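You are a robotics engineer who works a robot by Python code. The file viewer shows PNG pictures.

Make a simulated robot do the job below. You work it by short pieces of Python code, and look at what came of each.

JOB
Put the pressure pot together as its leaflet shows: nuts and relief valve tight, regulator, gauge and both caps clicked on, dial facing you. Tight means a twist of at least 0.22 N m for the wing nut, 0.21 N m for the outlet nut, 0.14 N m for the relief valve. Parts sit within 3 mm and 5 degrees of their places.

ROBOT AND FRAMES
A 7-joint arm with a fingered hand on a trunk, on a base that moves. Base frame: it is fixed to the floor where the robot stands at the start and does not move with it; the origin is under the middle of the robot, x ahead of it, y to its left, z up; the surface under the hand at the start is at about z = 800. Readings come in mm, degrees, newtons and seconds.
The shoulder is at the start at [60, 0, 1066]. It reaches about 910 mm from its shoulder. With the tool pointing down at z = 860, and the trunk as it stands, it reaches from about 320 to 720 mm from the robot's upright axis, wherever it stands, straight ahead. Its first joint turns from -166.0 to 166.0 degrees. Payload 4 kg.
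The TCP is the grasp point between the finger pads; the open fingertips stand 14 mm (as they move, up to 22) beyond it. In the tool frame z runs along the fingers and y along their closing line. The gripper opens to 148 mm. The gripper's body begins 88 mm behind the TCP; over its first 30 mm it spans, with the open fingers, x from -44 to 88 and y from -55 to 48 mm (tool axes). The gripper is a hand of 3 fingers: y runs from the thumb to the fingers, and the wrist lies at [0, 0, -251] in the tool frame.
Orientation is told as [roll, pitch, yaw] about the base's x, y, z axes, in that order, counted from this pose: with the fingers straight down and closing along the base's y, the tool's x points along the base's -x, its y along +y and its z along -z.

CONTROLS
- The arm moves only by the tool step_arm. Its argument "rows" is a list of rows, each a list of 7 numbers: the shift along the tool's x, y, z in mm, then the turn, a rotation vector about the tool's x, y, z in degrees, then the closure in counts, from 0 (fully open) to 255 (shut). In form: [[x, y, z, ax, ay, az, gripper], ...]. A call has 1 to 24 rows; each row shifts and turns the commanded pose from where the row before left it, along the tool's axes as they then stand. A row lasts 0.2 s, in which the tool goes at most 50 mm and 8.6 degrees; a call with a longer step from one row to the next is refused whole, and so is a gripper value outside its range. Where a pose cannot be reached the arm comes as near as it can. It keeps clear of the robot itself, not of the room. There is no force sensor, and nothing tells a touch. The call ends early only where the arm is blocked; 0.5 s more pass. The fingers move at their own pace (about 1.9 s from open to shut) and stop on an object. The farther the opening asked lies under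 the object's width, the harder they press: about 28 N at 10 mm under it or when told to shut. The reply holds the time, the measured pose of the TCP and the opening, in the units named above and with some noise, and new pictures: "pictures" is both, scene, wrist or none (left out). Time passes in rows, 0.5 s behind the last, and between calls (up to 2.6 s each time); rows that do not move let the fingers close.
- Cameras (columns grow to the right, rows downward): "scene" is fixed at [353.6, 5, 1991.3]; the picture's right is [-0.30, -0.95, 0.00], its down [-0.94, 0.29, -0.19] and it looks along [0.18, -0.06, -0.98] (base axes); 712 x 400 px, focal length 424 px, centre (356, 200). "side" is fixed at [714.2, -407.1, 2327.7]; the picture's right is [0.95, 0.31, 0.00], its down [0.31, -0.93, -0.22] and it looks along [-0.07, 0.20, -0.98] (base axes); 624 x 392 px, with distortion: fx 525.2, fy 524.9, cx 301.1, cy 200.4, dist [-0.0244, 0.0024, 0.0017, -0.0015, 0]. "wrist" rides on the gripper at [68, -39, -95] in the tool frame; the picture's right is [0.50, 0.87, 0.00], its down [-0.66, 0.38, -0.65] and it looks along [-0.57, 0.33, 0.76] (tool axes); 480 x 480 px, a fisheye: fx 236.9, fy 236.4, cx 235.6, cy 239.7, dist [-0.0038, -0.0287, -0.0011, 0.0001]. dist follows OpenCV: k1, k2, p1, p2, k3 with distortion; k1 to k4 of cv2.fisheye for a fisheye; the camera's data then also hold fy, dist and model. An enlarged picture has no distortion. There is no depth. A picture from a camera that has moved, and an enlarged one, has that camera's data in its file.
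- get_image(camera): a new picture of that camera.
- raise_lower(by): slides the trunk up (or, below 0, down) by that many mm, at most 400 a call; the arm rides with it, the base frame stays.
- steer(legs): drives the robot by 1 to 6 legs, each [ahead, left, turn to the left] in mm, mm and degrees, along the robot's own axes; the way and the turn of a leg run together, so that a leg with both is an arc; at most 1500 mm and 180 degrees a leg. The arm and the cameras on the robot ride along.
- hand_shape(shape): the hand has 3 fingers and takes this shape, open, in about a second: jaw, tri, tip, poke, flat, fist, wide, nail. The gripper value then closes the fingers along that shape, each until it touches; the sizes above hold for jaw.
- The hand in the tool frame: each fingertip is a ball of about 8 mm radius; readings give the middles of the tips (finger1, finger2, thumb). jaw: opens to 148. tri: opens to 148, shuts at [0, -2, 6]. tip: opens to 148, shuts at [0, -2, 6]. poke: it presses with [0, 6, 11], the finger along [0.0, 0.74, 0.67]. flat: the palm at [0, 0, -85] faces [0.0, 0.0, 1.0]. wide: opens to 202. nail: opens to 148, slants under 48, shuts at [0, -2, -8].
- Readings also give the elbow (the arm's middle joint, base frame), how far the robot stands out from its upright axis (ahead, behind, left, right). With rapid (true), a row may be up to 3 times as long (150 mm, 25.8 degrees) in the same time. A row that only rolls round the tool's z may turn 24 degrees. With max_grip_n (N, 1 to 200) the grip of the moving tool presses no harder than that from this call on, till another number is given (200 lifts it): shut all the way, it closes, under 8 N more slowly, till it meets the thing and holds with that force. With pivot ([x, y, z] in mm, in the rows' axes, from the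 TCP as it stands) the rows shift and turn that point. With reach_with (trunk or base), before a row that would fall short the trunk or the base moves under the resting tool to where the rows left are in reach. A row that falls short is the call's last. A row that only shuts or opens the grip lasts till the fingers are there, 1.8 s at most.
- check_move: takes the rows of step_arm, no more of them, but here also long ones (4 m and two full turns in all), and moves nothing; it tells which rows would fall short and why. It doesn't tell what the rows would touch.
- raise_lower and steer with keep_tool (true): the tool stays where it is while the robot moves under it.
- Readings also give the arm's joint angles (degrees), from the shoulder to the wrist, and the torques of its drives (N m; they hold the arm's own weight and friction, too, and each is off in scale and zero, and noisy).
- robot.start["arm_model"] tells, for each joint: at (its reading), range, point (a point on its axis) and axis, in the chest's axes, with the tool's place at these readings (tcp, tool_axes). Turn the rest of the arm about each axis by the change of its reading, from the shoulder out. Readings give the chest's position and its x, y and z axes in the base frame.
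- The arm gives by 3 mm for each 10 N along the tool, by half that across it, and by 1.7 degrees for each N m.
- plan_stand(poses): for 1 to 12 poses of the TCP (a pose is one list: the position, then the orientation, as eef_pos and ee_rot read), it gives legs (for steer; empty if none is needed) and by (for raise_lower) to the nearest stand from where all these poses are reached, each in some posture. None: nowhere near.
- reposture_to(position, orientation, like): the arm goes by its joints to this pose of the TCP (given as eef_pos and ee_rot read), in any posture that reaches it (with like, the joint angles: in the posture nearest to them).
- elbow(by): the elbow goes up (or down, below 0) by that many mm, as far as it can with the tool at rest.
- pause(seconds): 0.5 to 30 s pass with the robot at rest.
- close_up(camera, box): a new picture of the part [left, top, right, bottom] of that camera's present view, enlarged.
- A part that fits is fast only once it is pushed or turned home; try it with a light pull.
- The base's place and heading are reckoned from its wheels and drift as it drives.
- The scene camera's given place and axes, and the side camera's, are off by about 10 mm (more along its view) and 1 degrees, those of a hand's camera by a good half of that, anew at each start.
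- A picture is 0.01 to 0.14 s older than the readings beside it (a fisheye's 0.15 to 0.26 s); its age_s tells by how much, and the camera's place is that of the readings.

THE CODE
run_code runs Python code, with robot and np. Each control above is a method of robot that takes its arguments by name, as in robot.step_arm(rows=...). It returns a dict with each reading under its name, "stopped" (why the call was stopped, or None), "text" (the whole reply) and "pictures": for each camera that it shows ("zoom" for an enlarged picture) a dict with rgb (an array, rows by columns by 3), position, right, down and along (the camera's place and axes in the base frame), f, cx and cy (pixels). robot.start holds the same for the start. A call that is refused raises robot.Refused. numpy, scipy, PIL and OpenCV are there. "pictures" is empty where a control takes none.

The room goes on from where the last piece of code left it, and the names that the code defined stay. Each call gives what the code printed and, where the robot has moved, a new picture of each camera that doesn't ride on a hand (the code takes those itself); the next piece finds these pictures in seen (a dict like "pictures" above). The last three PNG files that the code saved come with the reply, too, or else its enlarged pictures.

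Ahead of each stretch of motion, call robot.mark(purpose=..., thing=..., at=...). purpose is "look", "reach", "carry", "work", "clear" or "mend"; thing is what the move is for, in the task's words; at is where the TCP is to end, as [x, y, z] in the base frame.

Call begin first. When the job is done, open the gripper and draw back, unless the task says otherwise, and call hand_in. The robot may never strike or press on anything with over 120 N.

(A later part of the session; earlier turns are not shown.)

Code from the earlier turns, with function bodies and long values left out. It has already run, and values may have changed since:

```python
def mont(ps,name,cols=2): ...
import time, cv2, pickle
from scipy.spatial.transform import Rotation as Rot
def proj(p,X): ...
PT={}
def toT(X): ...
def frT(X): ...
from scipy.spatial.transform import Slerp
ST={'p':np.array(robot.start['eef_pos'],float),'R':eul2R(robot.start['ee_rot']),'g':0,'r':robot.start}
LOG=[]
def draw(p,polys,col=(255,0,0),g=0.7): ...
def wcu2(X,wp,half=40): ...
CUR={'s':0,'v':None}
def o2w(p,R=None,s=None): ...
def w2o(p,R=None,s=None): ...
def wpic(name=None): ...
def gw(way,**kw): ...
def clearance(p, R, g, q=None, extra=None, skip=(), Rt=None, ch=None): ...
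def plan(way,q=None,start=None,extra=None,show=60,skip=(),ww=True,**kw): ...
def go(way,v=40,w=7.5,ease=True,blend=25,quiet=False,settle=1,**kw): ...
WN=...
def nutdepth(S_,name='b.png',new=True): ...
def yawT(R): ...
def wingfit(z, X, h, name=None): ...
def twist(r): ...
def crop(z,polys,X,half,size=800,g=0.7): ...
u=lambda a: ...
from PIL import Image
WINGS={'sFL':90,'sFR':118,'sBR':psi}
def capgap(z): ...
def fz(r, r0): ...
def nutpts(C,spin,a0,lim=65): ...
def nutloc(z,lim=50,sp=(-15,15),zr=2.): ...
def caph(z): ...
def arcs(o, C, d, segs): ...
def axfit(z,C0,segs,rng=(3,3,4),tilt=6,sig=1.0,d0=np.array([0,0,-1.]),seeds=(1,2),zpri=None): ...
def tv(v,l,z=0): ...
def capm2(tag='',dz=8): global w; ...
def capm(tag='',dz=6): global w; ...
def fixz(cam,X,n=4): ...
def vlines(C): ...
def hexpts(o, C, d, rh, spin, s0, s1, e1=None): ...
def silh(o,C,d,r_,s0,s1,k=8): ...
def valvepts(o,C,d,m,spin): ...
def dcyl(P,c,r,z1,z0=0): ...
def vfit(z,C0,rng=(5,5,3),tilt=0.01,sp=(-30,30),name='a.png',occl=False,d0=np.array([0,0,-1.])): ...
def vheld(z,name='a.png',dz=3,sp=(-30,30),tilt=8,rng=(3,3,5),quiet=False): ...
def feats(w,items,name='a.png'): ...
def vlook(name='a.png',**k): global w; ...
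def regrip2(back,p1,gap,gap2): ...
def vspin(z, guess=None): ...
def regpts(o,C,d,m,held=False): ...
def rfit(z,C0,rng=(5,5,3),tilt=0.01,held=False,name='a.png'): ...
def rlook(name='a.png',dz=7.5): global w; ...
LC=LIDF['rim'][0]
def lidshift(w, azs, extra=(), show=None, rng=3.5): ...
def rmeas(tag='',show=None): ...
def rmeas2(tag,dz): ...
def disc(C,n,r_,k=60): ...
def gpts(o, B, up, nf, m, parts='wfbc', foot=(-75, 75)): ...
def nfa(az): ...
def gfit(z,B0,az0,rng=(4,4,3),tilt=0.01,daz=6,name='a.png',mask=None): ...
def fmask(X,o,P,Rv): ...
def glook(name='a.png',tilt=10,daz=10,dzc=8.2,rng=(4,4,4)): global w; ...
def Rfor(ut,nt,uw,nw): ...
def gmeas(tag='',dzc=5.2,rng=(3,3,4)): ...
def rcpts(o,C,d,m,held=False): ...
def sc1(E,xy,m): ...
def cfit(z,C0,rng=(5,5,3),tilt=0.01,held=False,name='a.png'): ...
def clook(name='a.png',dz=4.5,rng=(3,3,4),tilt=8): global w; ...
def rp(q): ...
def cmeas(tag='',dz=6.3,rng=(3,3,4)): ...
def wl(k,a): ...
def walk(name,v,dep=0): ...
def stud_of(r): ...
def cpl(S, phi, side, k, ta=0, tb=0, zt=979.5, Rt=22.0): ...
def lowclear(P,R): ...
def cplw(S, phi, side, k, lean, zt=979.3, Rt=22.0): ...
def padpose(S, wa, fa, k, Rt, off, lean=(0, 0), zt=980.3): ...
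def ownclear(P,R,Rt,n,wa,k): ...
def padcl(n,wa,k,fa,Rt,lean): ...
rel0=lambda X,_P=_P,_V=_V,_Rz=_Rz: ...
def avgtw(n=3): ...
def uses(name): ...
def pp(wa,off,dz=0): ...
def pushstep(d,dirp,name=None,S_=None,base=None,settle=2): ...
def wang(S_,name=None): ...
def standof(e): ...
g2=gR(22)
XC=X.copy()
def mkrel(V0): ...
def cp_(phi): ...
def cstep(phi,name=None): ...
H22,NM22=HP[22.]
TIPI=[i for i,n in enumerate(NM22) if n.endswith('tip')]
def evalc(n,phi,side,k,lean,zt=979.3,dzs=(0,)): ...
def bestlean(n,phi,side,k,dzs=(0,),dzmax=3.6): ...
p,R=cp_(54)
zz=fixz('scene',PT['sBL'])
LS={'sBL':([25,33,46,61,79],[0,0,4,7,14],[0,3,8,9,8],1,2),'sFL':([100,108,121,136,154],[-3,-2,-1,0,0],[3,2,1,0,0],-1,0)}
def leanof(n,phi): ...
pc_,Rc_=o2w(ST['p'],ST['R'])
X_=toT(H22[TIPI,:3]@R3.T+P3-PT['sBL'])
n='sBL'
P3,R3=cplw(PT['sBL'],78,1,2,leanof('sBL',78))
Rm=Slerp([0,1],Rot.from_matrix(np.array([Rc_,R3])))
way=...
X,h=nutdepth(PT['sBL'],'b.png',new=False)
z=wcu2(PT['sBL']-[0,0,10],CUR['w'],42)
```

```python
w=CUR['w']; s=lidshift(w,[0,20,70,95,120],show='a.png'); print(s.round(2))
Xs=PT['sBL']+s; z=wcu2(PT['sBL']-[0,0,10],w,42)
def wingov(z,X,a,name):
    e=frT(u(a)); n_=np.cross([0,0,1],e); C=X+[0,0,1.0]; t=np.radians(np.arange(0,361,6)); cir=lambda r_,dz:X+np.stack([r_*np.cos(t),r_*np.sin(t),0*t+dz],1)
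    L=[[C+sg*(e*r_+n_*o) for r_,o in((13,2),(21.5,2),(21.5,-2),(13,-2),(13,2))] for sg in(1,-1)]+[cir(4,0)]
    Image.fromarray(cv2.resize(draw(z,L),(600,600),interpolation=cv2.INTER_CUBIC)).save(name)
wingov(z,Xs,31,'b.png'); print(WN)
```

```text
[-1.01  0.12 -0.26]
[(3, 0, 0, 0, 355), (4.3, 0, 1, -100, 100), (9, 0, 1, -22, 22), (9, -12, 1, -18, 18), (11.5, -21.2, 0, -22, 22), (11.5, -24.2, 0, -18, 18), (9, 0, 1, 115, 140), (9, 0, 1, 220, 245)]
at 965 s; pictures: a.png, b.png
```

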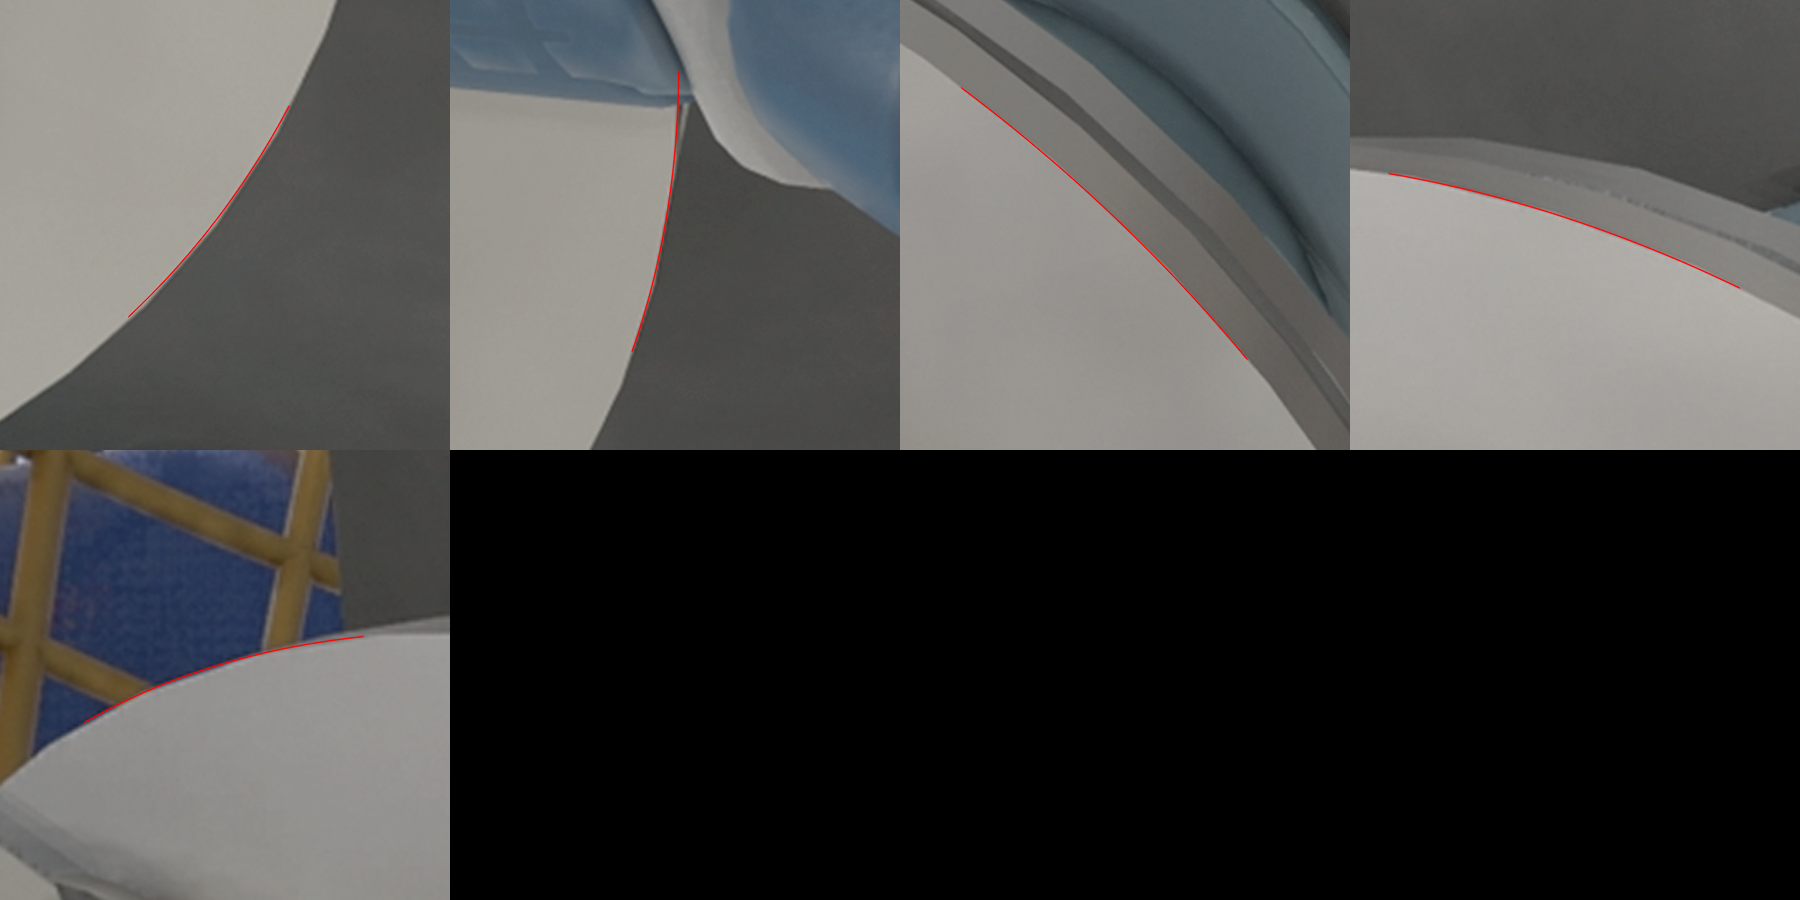

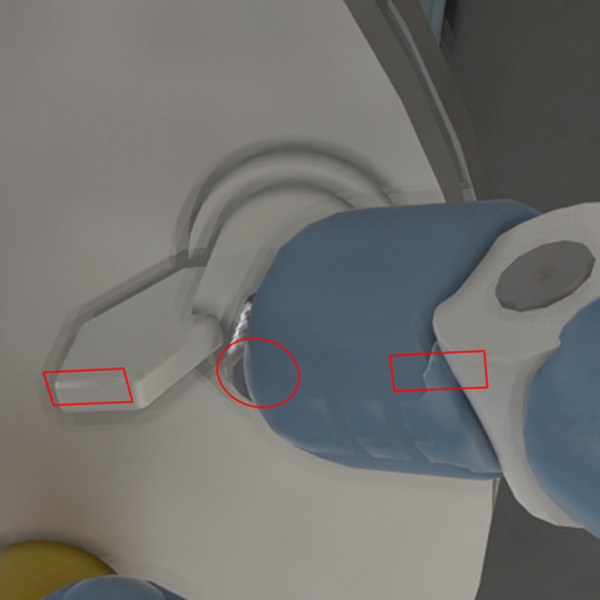

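```python
XC=PT['sBL']+np.array([-0.1,-0.3,-0.3]); relP,relO=mkrel(CUR['v']); AX=relP(XC); NUT='sBL'; SH=np.zeros(3)
def cp_(phi):
    P,R=cplw(XC,phi,LS[NUT][3],LS[NUT][4],leanof(NUT,phi),zt=979.3+(XC[2]-985.5)); return relP(P)+SH,relO(R)
r=go([cp_(78)+(g2,14),cp_(70)+(g2,14),cp_(62)+(g2,14)],settle=2,blend=4); rb=ST['r']; t0_=twist(rb); print('base',t0_)
X,a=wang(XC,'a.png'); wingov(wcu2(XC-[0,0,10],CUR['w'],42),XC,31,'b.png')
```

```text
t 966.9 pos [541.0, 78.1, 982.6] rot [4.7, -11.5, -134.9] err [ 0.82 -0.86 -1.37] [ 0.2  -0.19 -0.14] gap 27.4 q [39.3, 27.7, 16.3, 109.3, -23.8, 52.1, 64.6] tau [0.16, -11.22, 0.72, -5.65, -0.37, 0.05, 0.01] chest [74.2, 81.3, 1153.0]  
base (np.float64(0.021477858344475034), array([ 0.49, -1.92]))
stud [0.2 0.5 0.1] wing 30.0
at 967 s; pictures: scene, side, a.png, b.png
```

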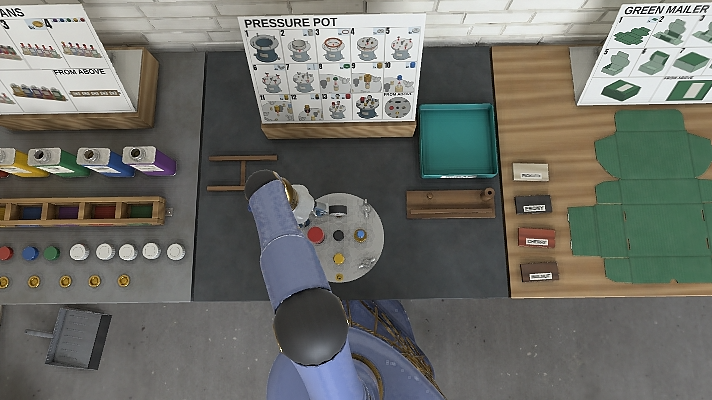

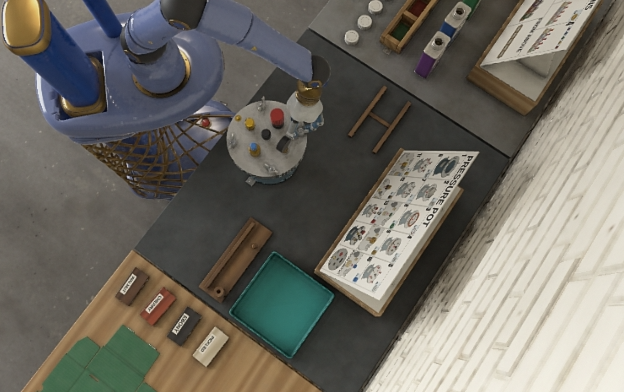

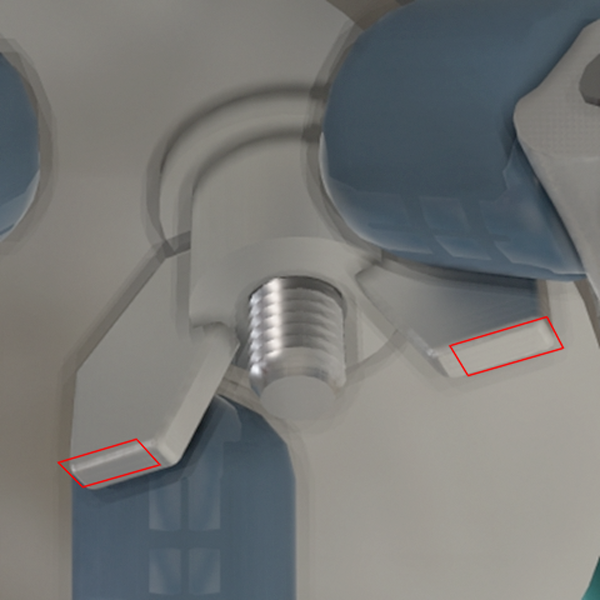

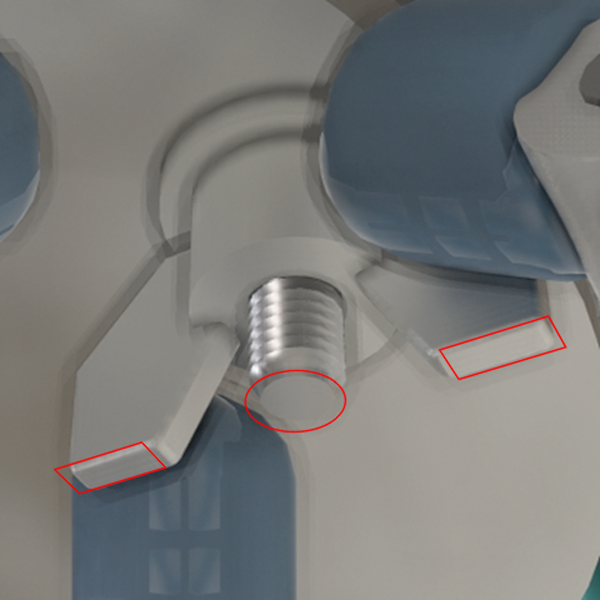

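```python
def cstep(phi,name=None):
    p,R=cp_(phi); r=go([(p,R,g2,14)],w=5,settle=2,quiet=True); t=twist(r)
    print('phi',phi,'twist raw',round(t[0],3),'tau',r['joint torques'][4:],'F',t[1].round(1),'tips',r['fingertips']); return wang(XC,name)
cstep(49,'a.png'); cstep(40,'b.png')
```

```text
phi 49 twist raw 0.089 tau [-0.53, 0.39, 0.09] F [-0.6 -3.4] tips [[20.1, 8.8, 6.2], [-20.4, 13.0, 5.6], [-0.4, -21.9, 6.3]]
stud [0.4 1.  1. ] wing 32.0
phi 40 twist raw 0.312 tau [-0.4, 0.02, 0.3] F [ 0.8 -3.3] tips [[20.1, 8.8, 6.2], [-20.4, 13.0, 5.6], [-0.4, -21.9, 6.3]]
stud [0.1 0.2 0.4] wing 28.0
at 970 s; pictures: scene, side, a.png, b.png
```

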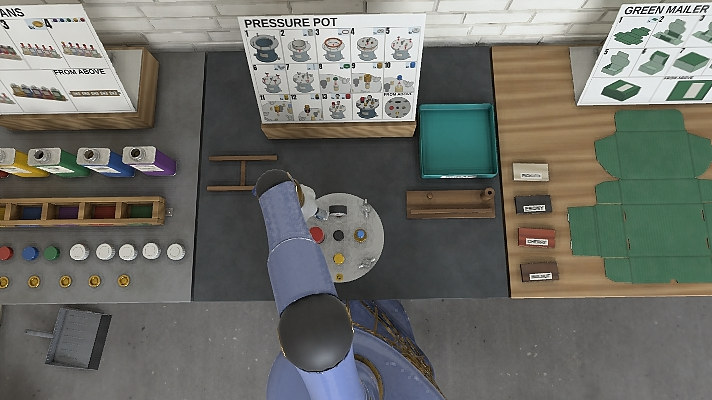

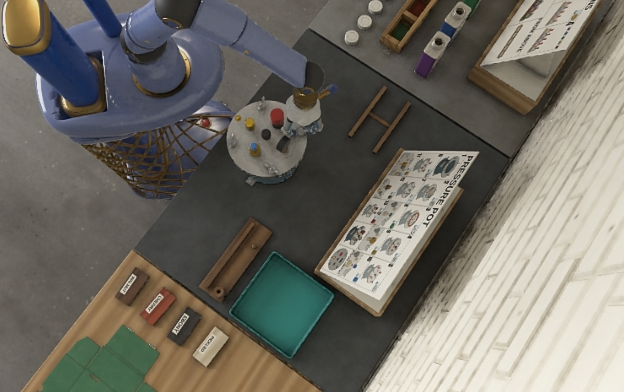

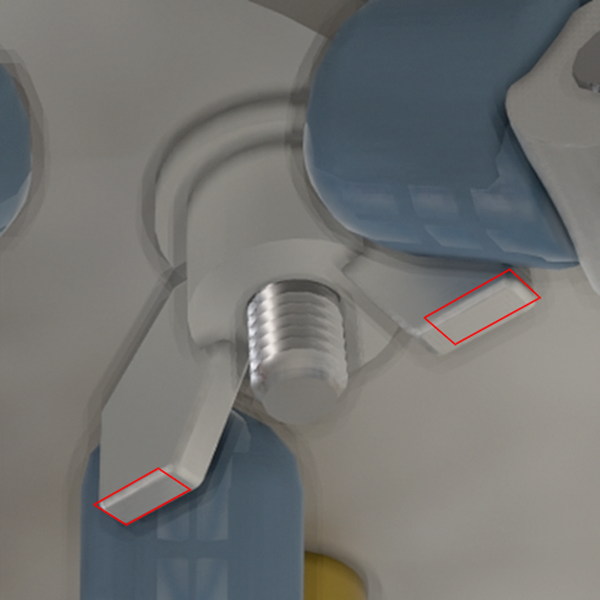

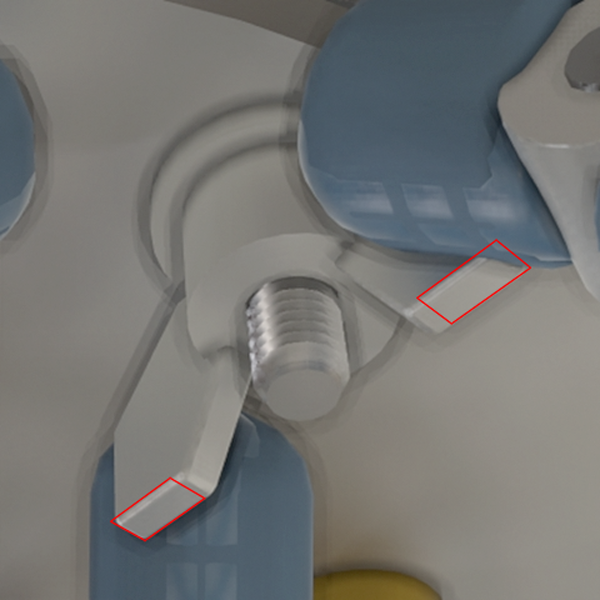

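```python
cstep(29,'a.png')
```

```text
phi 29 twist raw 0.445 tau [0.11, -0.17, 0.42] F [ 0.8 -1.1] tips [[20.0, 9.1, 7.0], [-20.4, 13.0, 5.6], [-0.4, -21.9, 6.3]]
stud [-0.4  1.3  1.1] wing 14.0
at 972 s; pictures: scene, side, a.png
```

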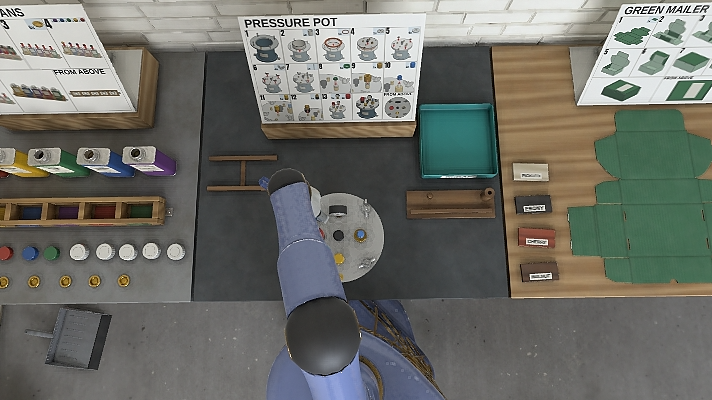

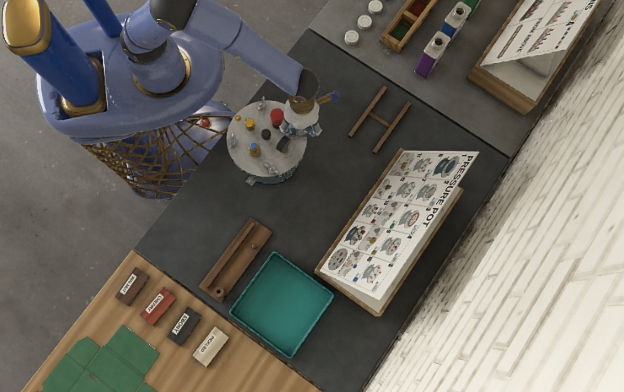

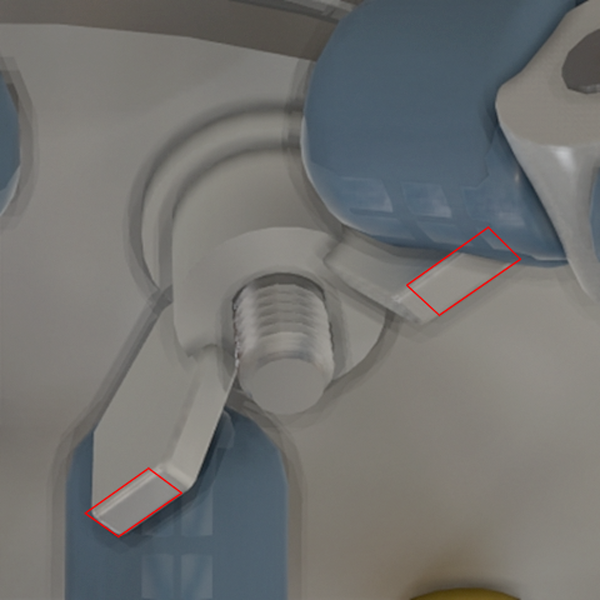

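```python
WINGS['sBL']=14
P4,R4=cplw(PT['sFL'],156,-1,0,(-2,0)); LS['sFL']=([100,108,121,136,156],[-4,-3,-1,0,-2],[5,3,1,0,0],-1,0)
for phi in (156,148,136,124,112,106,102): b,low,zs=evalc('sFL',phi,-1,0,leanof('sFL',phi),dzs=(0,15,30) if phi==156 else (0,)); print(phi,round(b[0],1),b[1],round(low,1),np.round(zs,1))
LS['sBL']=([25,31,37,43,49,55,61,67,73,78],[0,0,0,1,2,1,1,4,9,13],[0,2,5,8,10,12,13,12,10.5,8.5],1,2)
pA,RA=o2w(*cp_(44)); pB,RB=o2w(*cp_(58)); Rm=Slerp([0,1],Rot.from_matrix(np.array([RB,R4])))
way=[(pA,RA,g2,14),(pB,RB,g2,14),(pB,RB,g2,14),(pB+[0,0,26],RB,g2,14),(pB+[0,0,72]+frT([-4,18,0]),Rm(0.15).as_matrix(),g2,28),(P4+[0,0,72]+frT([6,16,0]),Rm(0.9).as_matrix(),g2,35),(P4+[0,0,28],R4,g2,18)]
ps,Q=plan(way,show=30,blend=6)
for i in range(len(ps)):
    p_,R_=o2w(ps[i][0],ps[i][1]); c=clearance(p_,R_,g2,skip=('pot',)); print(i,toT(p_).round(0),round(yawT(R_)),sorted((v[0],k,v[1]) for k,v in c.items())[:3])
```

```text
156 9.9 redc:f2link 9.2 [979.6 978.4]
148 15.4 redc:f2link 9.5 [979.3 978.7]
136 15.7 valve:f2link 9.7 [979. 979.]
124 13.0 valve:f2link 9.5 [979.4 978.6]
112 12.5 redc:f1link 8.8 [980. 978.]
106 7.6 redc:f1link 8.3 [980.4 977.6]
102 4.2 redc:f1link 8.0 [980.7 977.3]
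rows 16 q end [ 34.   4.   8. 136.  -2.  38.  14.] qmin [ 32.   0.   8. 107. -20.  38.  14.] qmax [ 42.  27.  13. 136.  -2.  59.  81.] {'pot': (6.4, 'f1tip', 4), 'studs': (6.0, 'f1tip', 4), 'wings': (-5.3, 'f1link', 0), 'regu': (20.0, 'f2link', 0), 'gaug': (6.0, 'f2link', 2), 'redc': (14.9, 'f2link', 0)}
0 [507. 232. 985.] -148 [(-5.3, 'wings', 'f1link'), (6.3, 'studs', 'f1tip'), (8.5, 'gaug', 'f2link')]
1 [506. 232. 984.] -142 [(-2.8, 'wings', 'f1link'), (6.3, 'studs', 'f1tip'), (6.4, 'gaug', 'f2link')]
2 [505. 231. 984.] -135 [(-0.6, 'wings', 'f1tip'), (6.0, 'gaug', 'f2link'), (6.2, 'studs', 'f1tip')]
3 [504. 230. 984.] -128 [(1.1, 'wings', 'f1tip'), (6.1, 'studs', 'f1tip'), (6.3, 'gaug', 'f2link')]
4 [504. 229. 984.] -123 [(1.0, 'wings', 'f1tip'), (6.0, 'studs', 'f1tip'), (6.9, 'gaug', 'f2link')]
5 [504. 229. 997.] -123 [(2.6, 'wings', 'f1tip'), (6.3, 'studs', 'f1tip'), (12.2, 'gaug', 'f2link')]
6 [ 504.  230. 1011.] -123 [(11.6, 'wings', 'f1tip'), (14.5, 'studs', 'f1tip'), (18.6, 'gaug', 'f2link')]
7 [ 501.  240. 1036.] -119 [(27.3, 'redc', 'thtip'), (34.4, 'regu', 'thtip'), (36.2, 'gaug', 'f2tip')]
8 [ 494.  248. 1056.] -115 [(34.4, 'redc', 'thtip'), (45.1, 'regu', 'thtip'), (52.5, 'gaug', 'f2tip')]
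9 [ 467.  248. 1056.] -108 [(22.6, 'redc', 'f2tip'), (35.2, 'regu', 'f2tip'), (57.4, 'gaug', 'f2tip')]
10 [ 440.  248. 1057.] -101 [(19.8, 'redc', 'f2tip'), (31.7, 'regu', 'f2tip'), (67.5, 'wings', 'thtip')]
11 [ 413.  249. 1057.] -94 [(22.2, 'redc', 'f2tip'), (34.6, 'regu', 'f2tip'), (57.2, 'wings', 'thtip')]
12 [ 390.  248. 1054.] -88 [(30.6, 'redc', 'f2tip'), (41.5, 'regu', 'f2tip'), (52.8, 'wings', 'thtip')]
13 [ 388.  242. 1038.] -87 [(22.0, 'redc', 'f2link'), (31.0, 'regu', 'f2tip'), (36.7, 'wings', 'thtip')]
14 [ 386.  236. 1021.] -85 [(17.3, 'redc', 'f2link'), (21.7, 'wings', 'thtip'), (24.8, 'regu', 'f2link')]
15 [ 385.  233. 1013.] -84 [(15.0, 'redc', 'f2link'), (15.3, 'wings', 'thtip'), (17.7, 'studs', 'thtip')]
at 972 s; pictures: none, as the robot has not moved
```

```python
t=gw(way,check=True); print(t)
assert t.startswith('every row')
robot.mark(purpose='mend',thing='wing nut',at=[float(x) for x in w2o(P4)])
r=gw(way,settle=2,blend=6)
w=wpic('a.png')
X,h=nutdepth(PT['sFL'],'b.png',new=False)
z=wcu2(PT['sFL']-[0,0,10],CUR['w'],42); print(wingfit(z,X,h,'c.png'))
```

```text
every row is in reach
fingertips at the last pose, as now bent (base frame): [[442.0, 134.0, 1007.0], [438.0, 95.0, 1008.0], [407.0, 121.0, 1006.0]]
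t 975.2 pos [428.0, 115.8, 1012.8] rot [2.1, -0.2, -100.9] err [ 0.22 -0.92 -0.35] [-0.01 -0.11 -0.38] gap 27.9 q [49.9, 3.8, 23.7, 136.4, -3.5, 38.3, 15.7] tau [0.03, -6.33, 0.15, -5.91, 0.0, 0.07, 0.0] chest [72.8, 80.8, 1153.3]  
stud in view [ 0.59 -0.62 -0.32] stands out 9.55 gap to washer -0.35
106.0
at 975 s; pictures: scene, side, a.png, b.png, c.png
```

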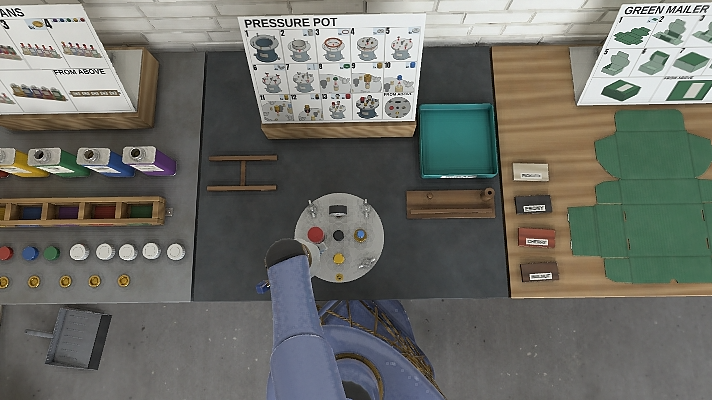

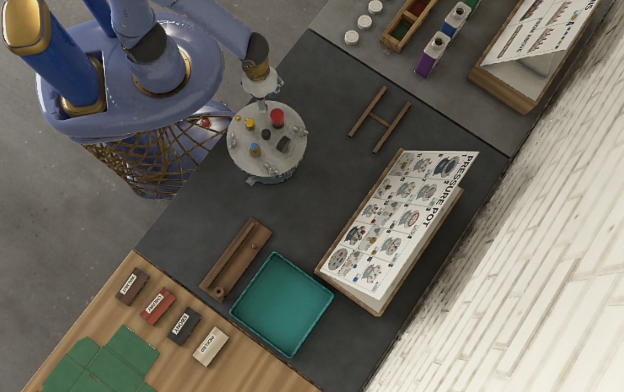

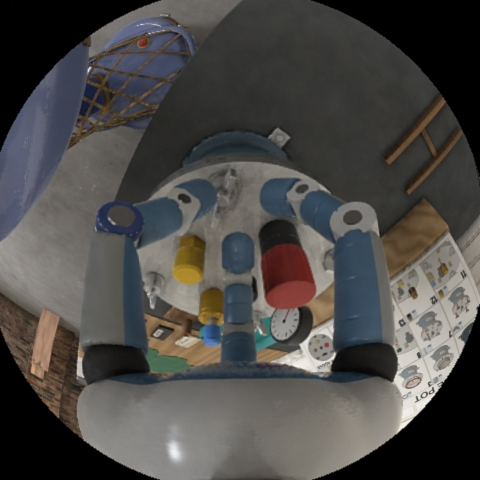

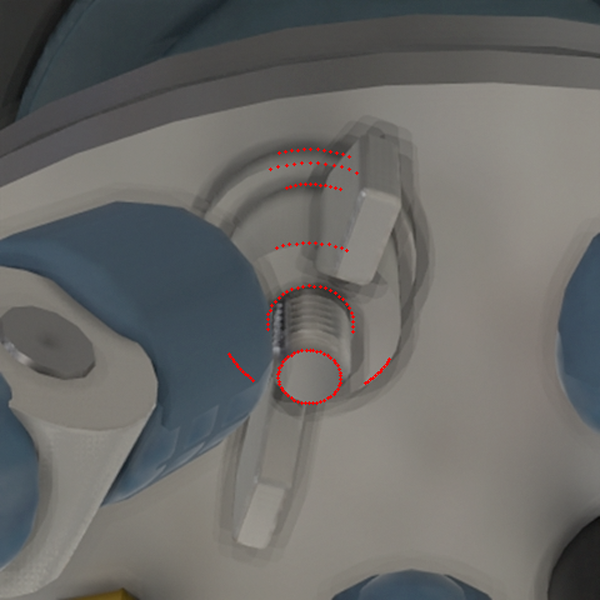

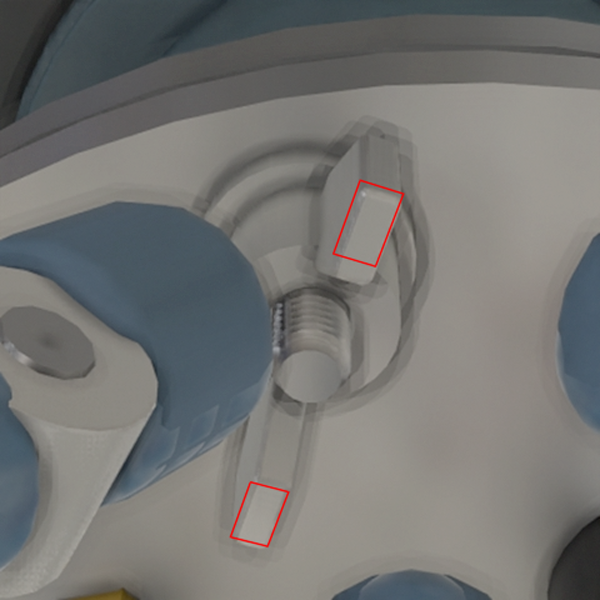

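```python
XC=X.copy(); relP,relO=mkrel(CUR['v']); AX=relP(XC); NUT='sFL'; SH=np.zeros(3)
r=go([cp_(156)+(g2,14),cp_(140)+(g2,14),cp_(122)+(g2,14)],settle=2,blend=4); print(twist(r),r['fingertips']); wang(XC,'a.png')
cstep(113,'b.png')
```

```text
t 977.7 pos [431.4, 110.3, 985.1] rot [0.9, -0.6, -134.2] err [ 0.16 -1.36 -0.01] [ 0.09  0.3  -0.06] gap 29.2 q [43.2, 9.5, 16.8, 136.1, -6.7, 34.9, 51.6] tau [0.19, -7.14, 0.42, -6.69, 0.34, -1.12, 0.14] chest [72.5, 80.7, 1153.3]  
(np.float64(0.14995247477345897), array([4.18, 1.98])) [[19.3, 11.7, 5.8], [-15.9, 12.9, 5.5], [-0.2, -24.1, 5.9]]
stud [-0.2 -0.6 -0.4] wing 104.0
phi 113 twist raw 0.512 tau [0.59, -2.17, 0.51] F [8.3 2.5] tips [[19.3, 11.7, 5.8], [-16.0, 14.4, 5.8], [0.2, -23.8, 7.3]]
stud [0.8 1.8 1.5] wing 103.0
at 979 s; pictures: scene, side, a.png, b.png
```

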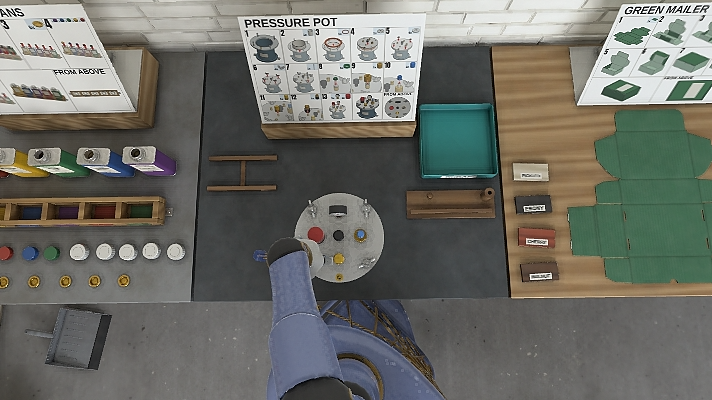

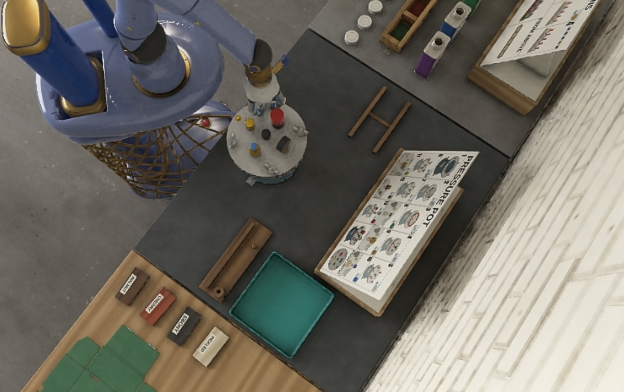

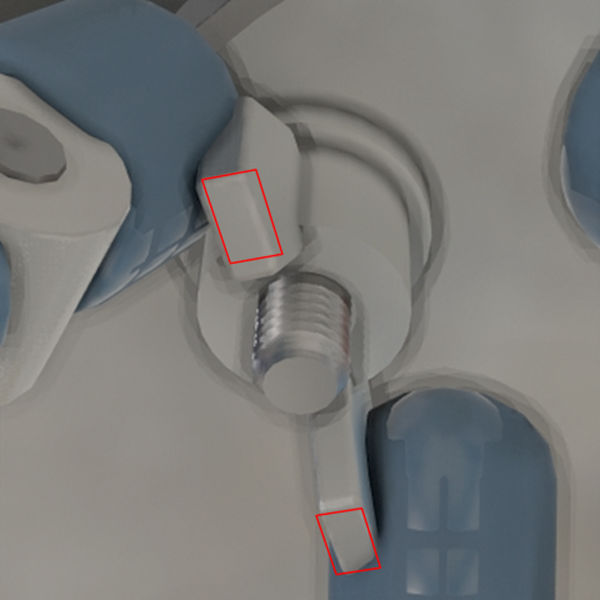

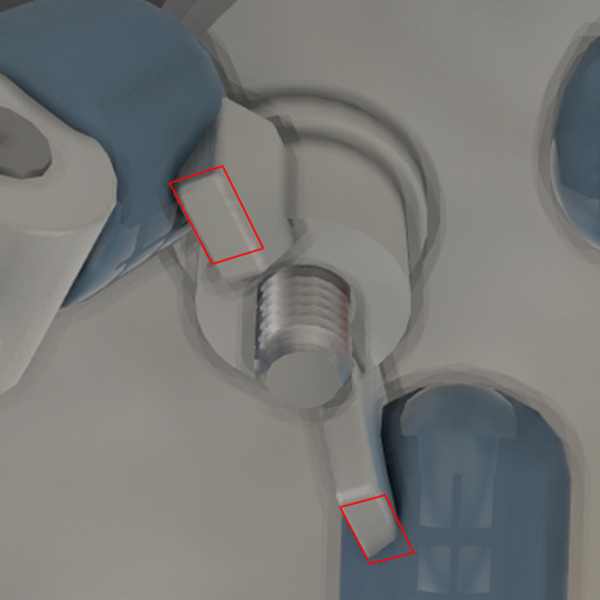

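```python
for i,e in enumerate(LOG):
    if 690<e['clock']<938 and abs(e['joint torques'][6])>0.12:
        print(i,e['clock'],toT(o2w(np.array(e['eef_pos']))).round(1),e['ee_rot'],e['joint torques'][4:],e['shape'],e['finger_gap'])
```

```text
365 747.4 [448.7 107.9 996.9] [-0.1, -0.5, 42.1] [-2.17, 0.34, -0.3] jaw 14.9
372 753.9 [445.9 103.3 994.9] [0.1, -0.2, -106.0] [1.75, 0.03, 0.16] jaw 16.7
373 754.7 [445.9 102.5 995.9] [-0.1, -0.1, -120.3] [2.14, -0.45, 0.29] jaw 17.0
374 755.6 [444.8 103.4 995.3] [-0.1, -0.5, -135.3] [1.97, -0.99, 0.34] jaw 17.0
375 756.4 [444.1 103.2 994.5] [-0.1, -0.5, -135.4] [1.68, -0.8, 0.31] jaw 17.0
379 761.1 [444.4 104.8 989.7] [-0.3, -0.3, -140.0] [0.76, -0.59, 0.14] jaw 27.1
380 761.9 [445.8 106.2 991.1] [0.1, -0.1, -148.1] [0.36, -0.02, 0.21] jaw 27.1
381 762.6 [447.5 105.  990.6] [-0.1, -0.1, -155.7] [0.29, 0.11, 0.28] jaw 26.6
382 763.5 [445.3 106.6 989.7] [-0.1, -0.2, -163.7] [-0.31, -0.34, 0.35] jaw 26.6
437 865.6 [392.1 156.9 994. ] [0.3, 0.0, -92.8] [0.97, 0.63, 0.14] jaw 22.1
438 866.4 [390.  158.  994.3] [0.2, -0.2, -104.6] [0.62, 0.75, 0.28] jaw 21.6
at 979 s; pictures: none, as the robot has not moved
```

```python
WINGS['sFL']=103
pA,RA=o2w(*cp_(130)); pB,RB=o2w(*cp_(148)); PE=frT([380,340,1135.])
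way=[(pA,RA,g2,14),(pB,RB,g2,14),(pB,RB,g2,14),(pB+[0,0,26],RB,g2,14),(pB+[0,0,70]+frT([-4,20,0]),RB,g2,28),(PE,RB,0,30)]
ps,Q=plan(way,show=30,blend=6)
for i in range(len(ps)):
    p_,R_=o2w(ps[i][0],ps[i][1]); c=clearance(p_,R_,ps[i][2],skip=('pot',)); print(i,toT(p_).round(0),round(ps[i][2]),sorted((v[0],k,v[1]) for k,v in c.items())[:2])
t=gw(way,check=True); print(t); assert t.startswith('every row')
robot.mark(purpose='clear',thing='pressure pot',at=[float(x) for x in w2o(PE)])
r=gw(way,settle=3,blend=6); print(r['finger_gap'])
```

```text
rows 14 q end [ 28.  -1.  18. 116.  -0.  64.  37.] qmin [ 28.  -2.  13. 116.  -8.  34.  22.] qmax [ 42.   9.  18. 137.  -0.  64.  59.] {'pot': (9.2, 'thtip', 0), 'studs': (6.8, 'f2tip', 0), 'wings': (-7.2, 'f2link', 0), 'valve': (13.4, 'f2link', 1), 'regu': (19.6, 'f1link', 0), 'redc': (15.1, 'f2link', 5)}
0 [390. 228. 985.] 207 [(-7.2, 'wings', 'f2link'), (6.8, 'studs', 'f2tip')]
1 [389. 229. 985.] 207 [(-4.6, 'wings', 'f2link'), (6.8, 'studs', 'f2tip')]
2 [389. 231. 985.] 207 [(-2.0, 'wings', 'f2link'), (6.8, 'studs', 'f2tip')]
3 [388. 231. 985.] 207 [(0.3, 'wings', 'f2link'), (6.8, 'studs', 'f2tip')]
4 [387. 232. 985.] 207 [(2.2, 'wings', 'f2tip'), (6.8, 'studs', 'f2tip')]
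5 [386. 233. 989.] 207 [(3.3, 'wings', 'f2tip'), (6.8, 'studs', 'f2tip')]
6 [ 386.  233. 1003.] 207 [(7.2, 'wings', 'thtip'), (10.8, 'studs', 'f2tip')]
7 [ 385.  237. 1021.] 207 [(20.7, 'redc', 'f2link'), (22.0, 'wings', 'thtip')]
8 [ 383.  248. 1045.] 207 [(32.7, 'redc', 'f2link'), (42.0, 'regu', 'f2tip')]
9 [ 382.  265. 1067.] 176 [(45.8, 'redc', 'f2tip'), (57.0, 'regu', 'f2tip')]
10 [ 381.  287. 1086.] 126 [(60.4, 'redc', 'f2tip'), (72.5, 'regu', 'f2tip')]
11 [ 381.  308. 1106.] 75 [(78.0, 'redc', 'f2tip'), (90.4, 'regu', 'f2tip')]
12 [ 380.  330. 1126.] 24 [(97.2, 'redc', 'f2tip'), (109.6, 'regu', 'f2tip')]
13 [ 380.  340. 1135.] 0 [(106.7, 'redc', 'f2tip'), (119.2, 'regu', 'f2tip')]
every row is in reach
fingertips at the last pose, as now bent (base frame): [[471.0, 235.0, 1129.0], [464.0, 200.0, 1129.0], [432.0, 228.0, 1127.0]]
t 983.1 pos [454.2, 220.5, 1135.2] rot [1.1, -0.2, -108.5] err [ 0.75 -0.09  0.2 ] [-0.21  0.06 -0.36] gap 137.8 q [37.0, -0.5, 27.5, 115.5, -0.6, 64.0, 37.8] tau [0.25, -5.97, -0.11, -7.06, 0.07, -0.02, -0.02] chest [73.0, 81.5, 1153.6]  
137.8
at 983 s; pictures: scene, side
```

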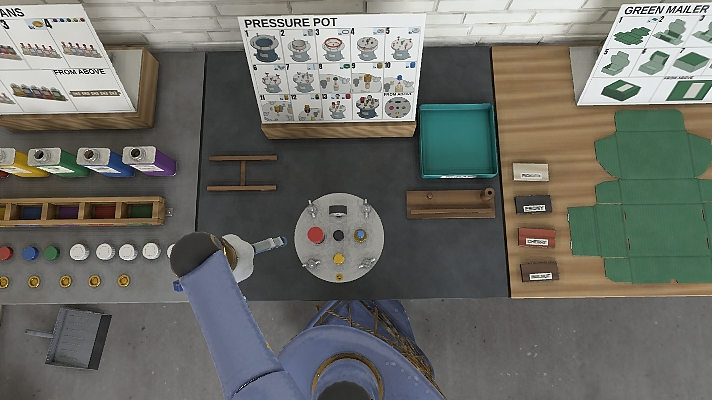

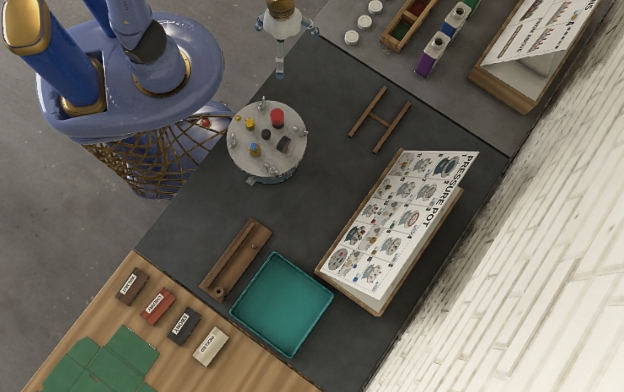

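```python
ims=[]
for k,a in (('BL',14),('BR',1),('FL',103),('FR',118)):
    zz=fixz('scene',PT['s'+k]); ims.append(crop(zz,[wl(k,a)],PT['s'+k],35,450))
mont(ims,'a.png',4)
c=proj(seen['scene'],LC+[0,0,20])[0]; zA=robot.close_up(camera='scene',box=[int(c[0]-89),int(c[1]-50),int(c[0]+89),int(c[1]+50)])['pictures']['zoom']
c=proj(seen['side'],LC+[0,0,0])[0]; zB=robot.close_up(camera='side',box=[int(c[0]-80),int(c[1]-50),int(c[0]+80),int(c[1]+50)])['pictures']['zoom']
A_=cv2.resize(np.asarray(zA['rgb']),(990,556),interpolation=cv2.INTER_CUBIC); B_=cv2.resize(np.asarray(zB['rgb']),(894,556),interpolation=cv2.INTER_CUBIC)
Image.fromarray(np.hstack([A_,B_])).save('b.png')
w=wpic(); z=wcu2(LC+[0,0,25],w,135); Image.fromarray(cv2.resize(np.asarray(z['rgb']),(800,800),interpolation=cv2.INTER_CUBIC)).save('c.png')
```

```text
at 983 s; pictures: a.png, b.png, c.png
```

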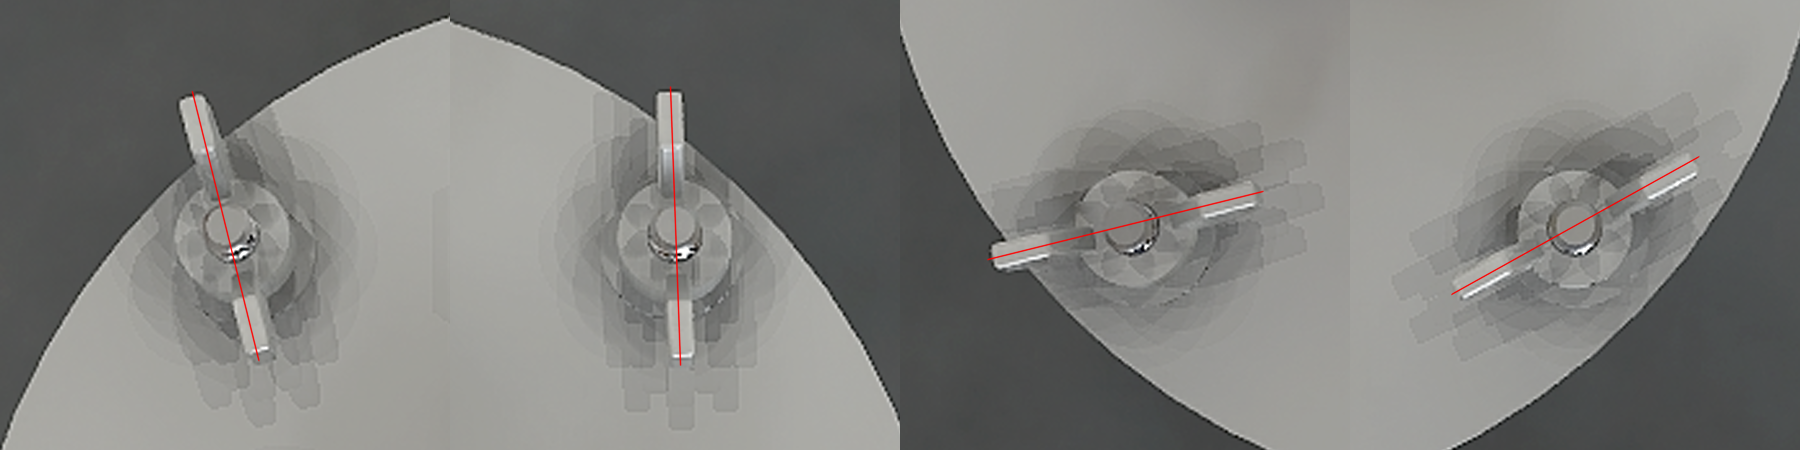

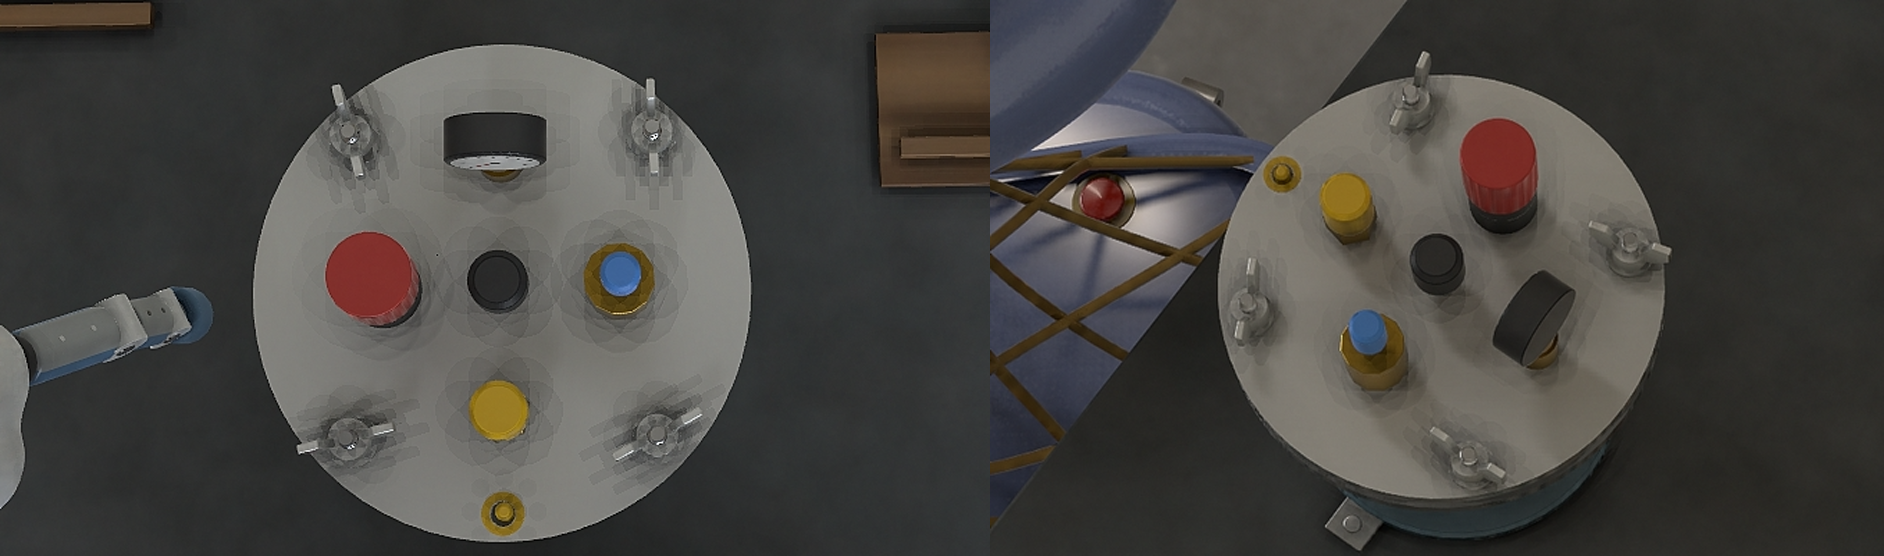

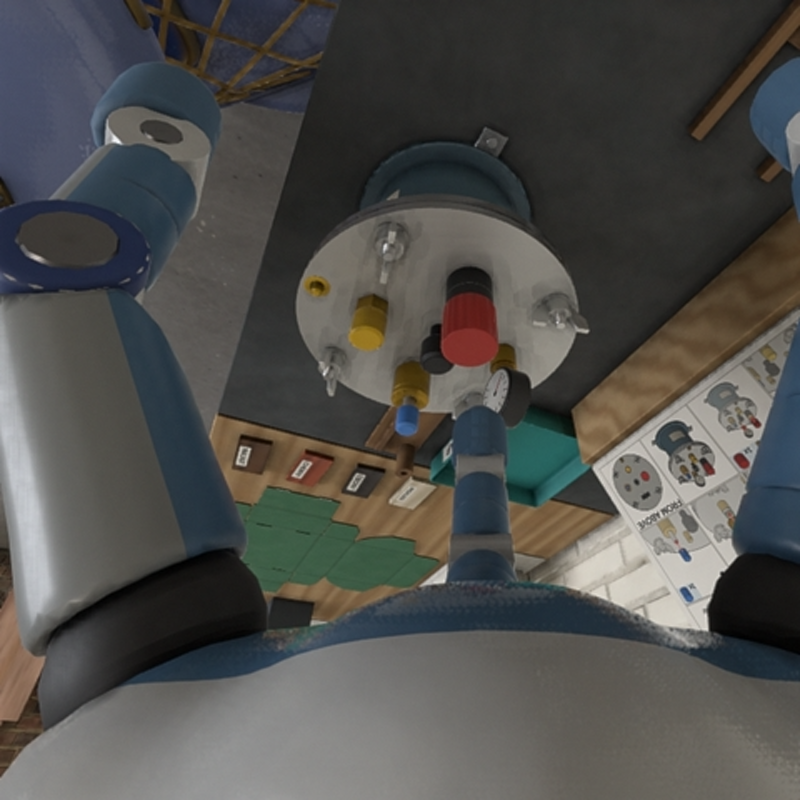

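Request:
hand_in()

```text
Handed in.
```

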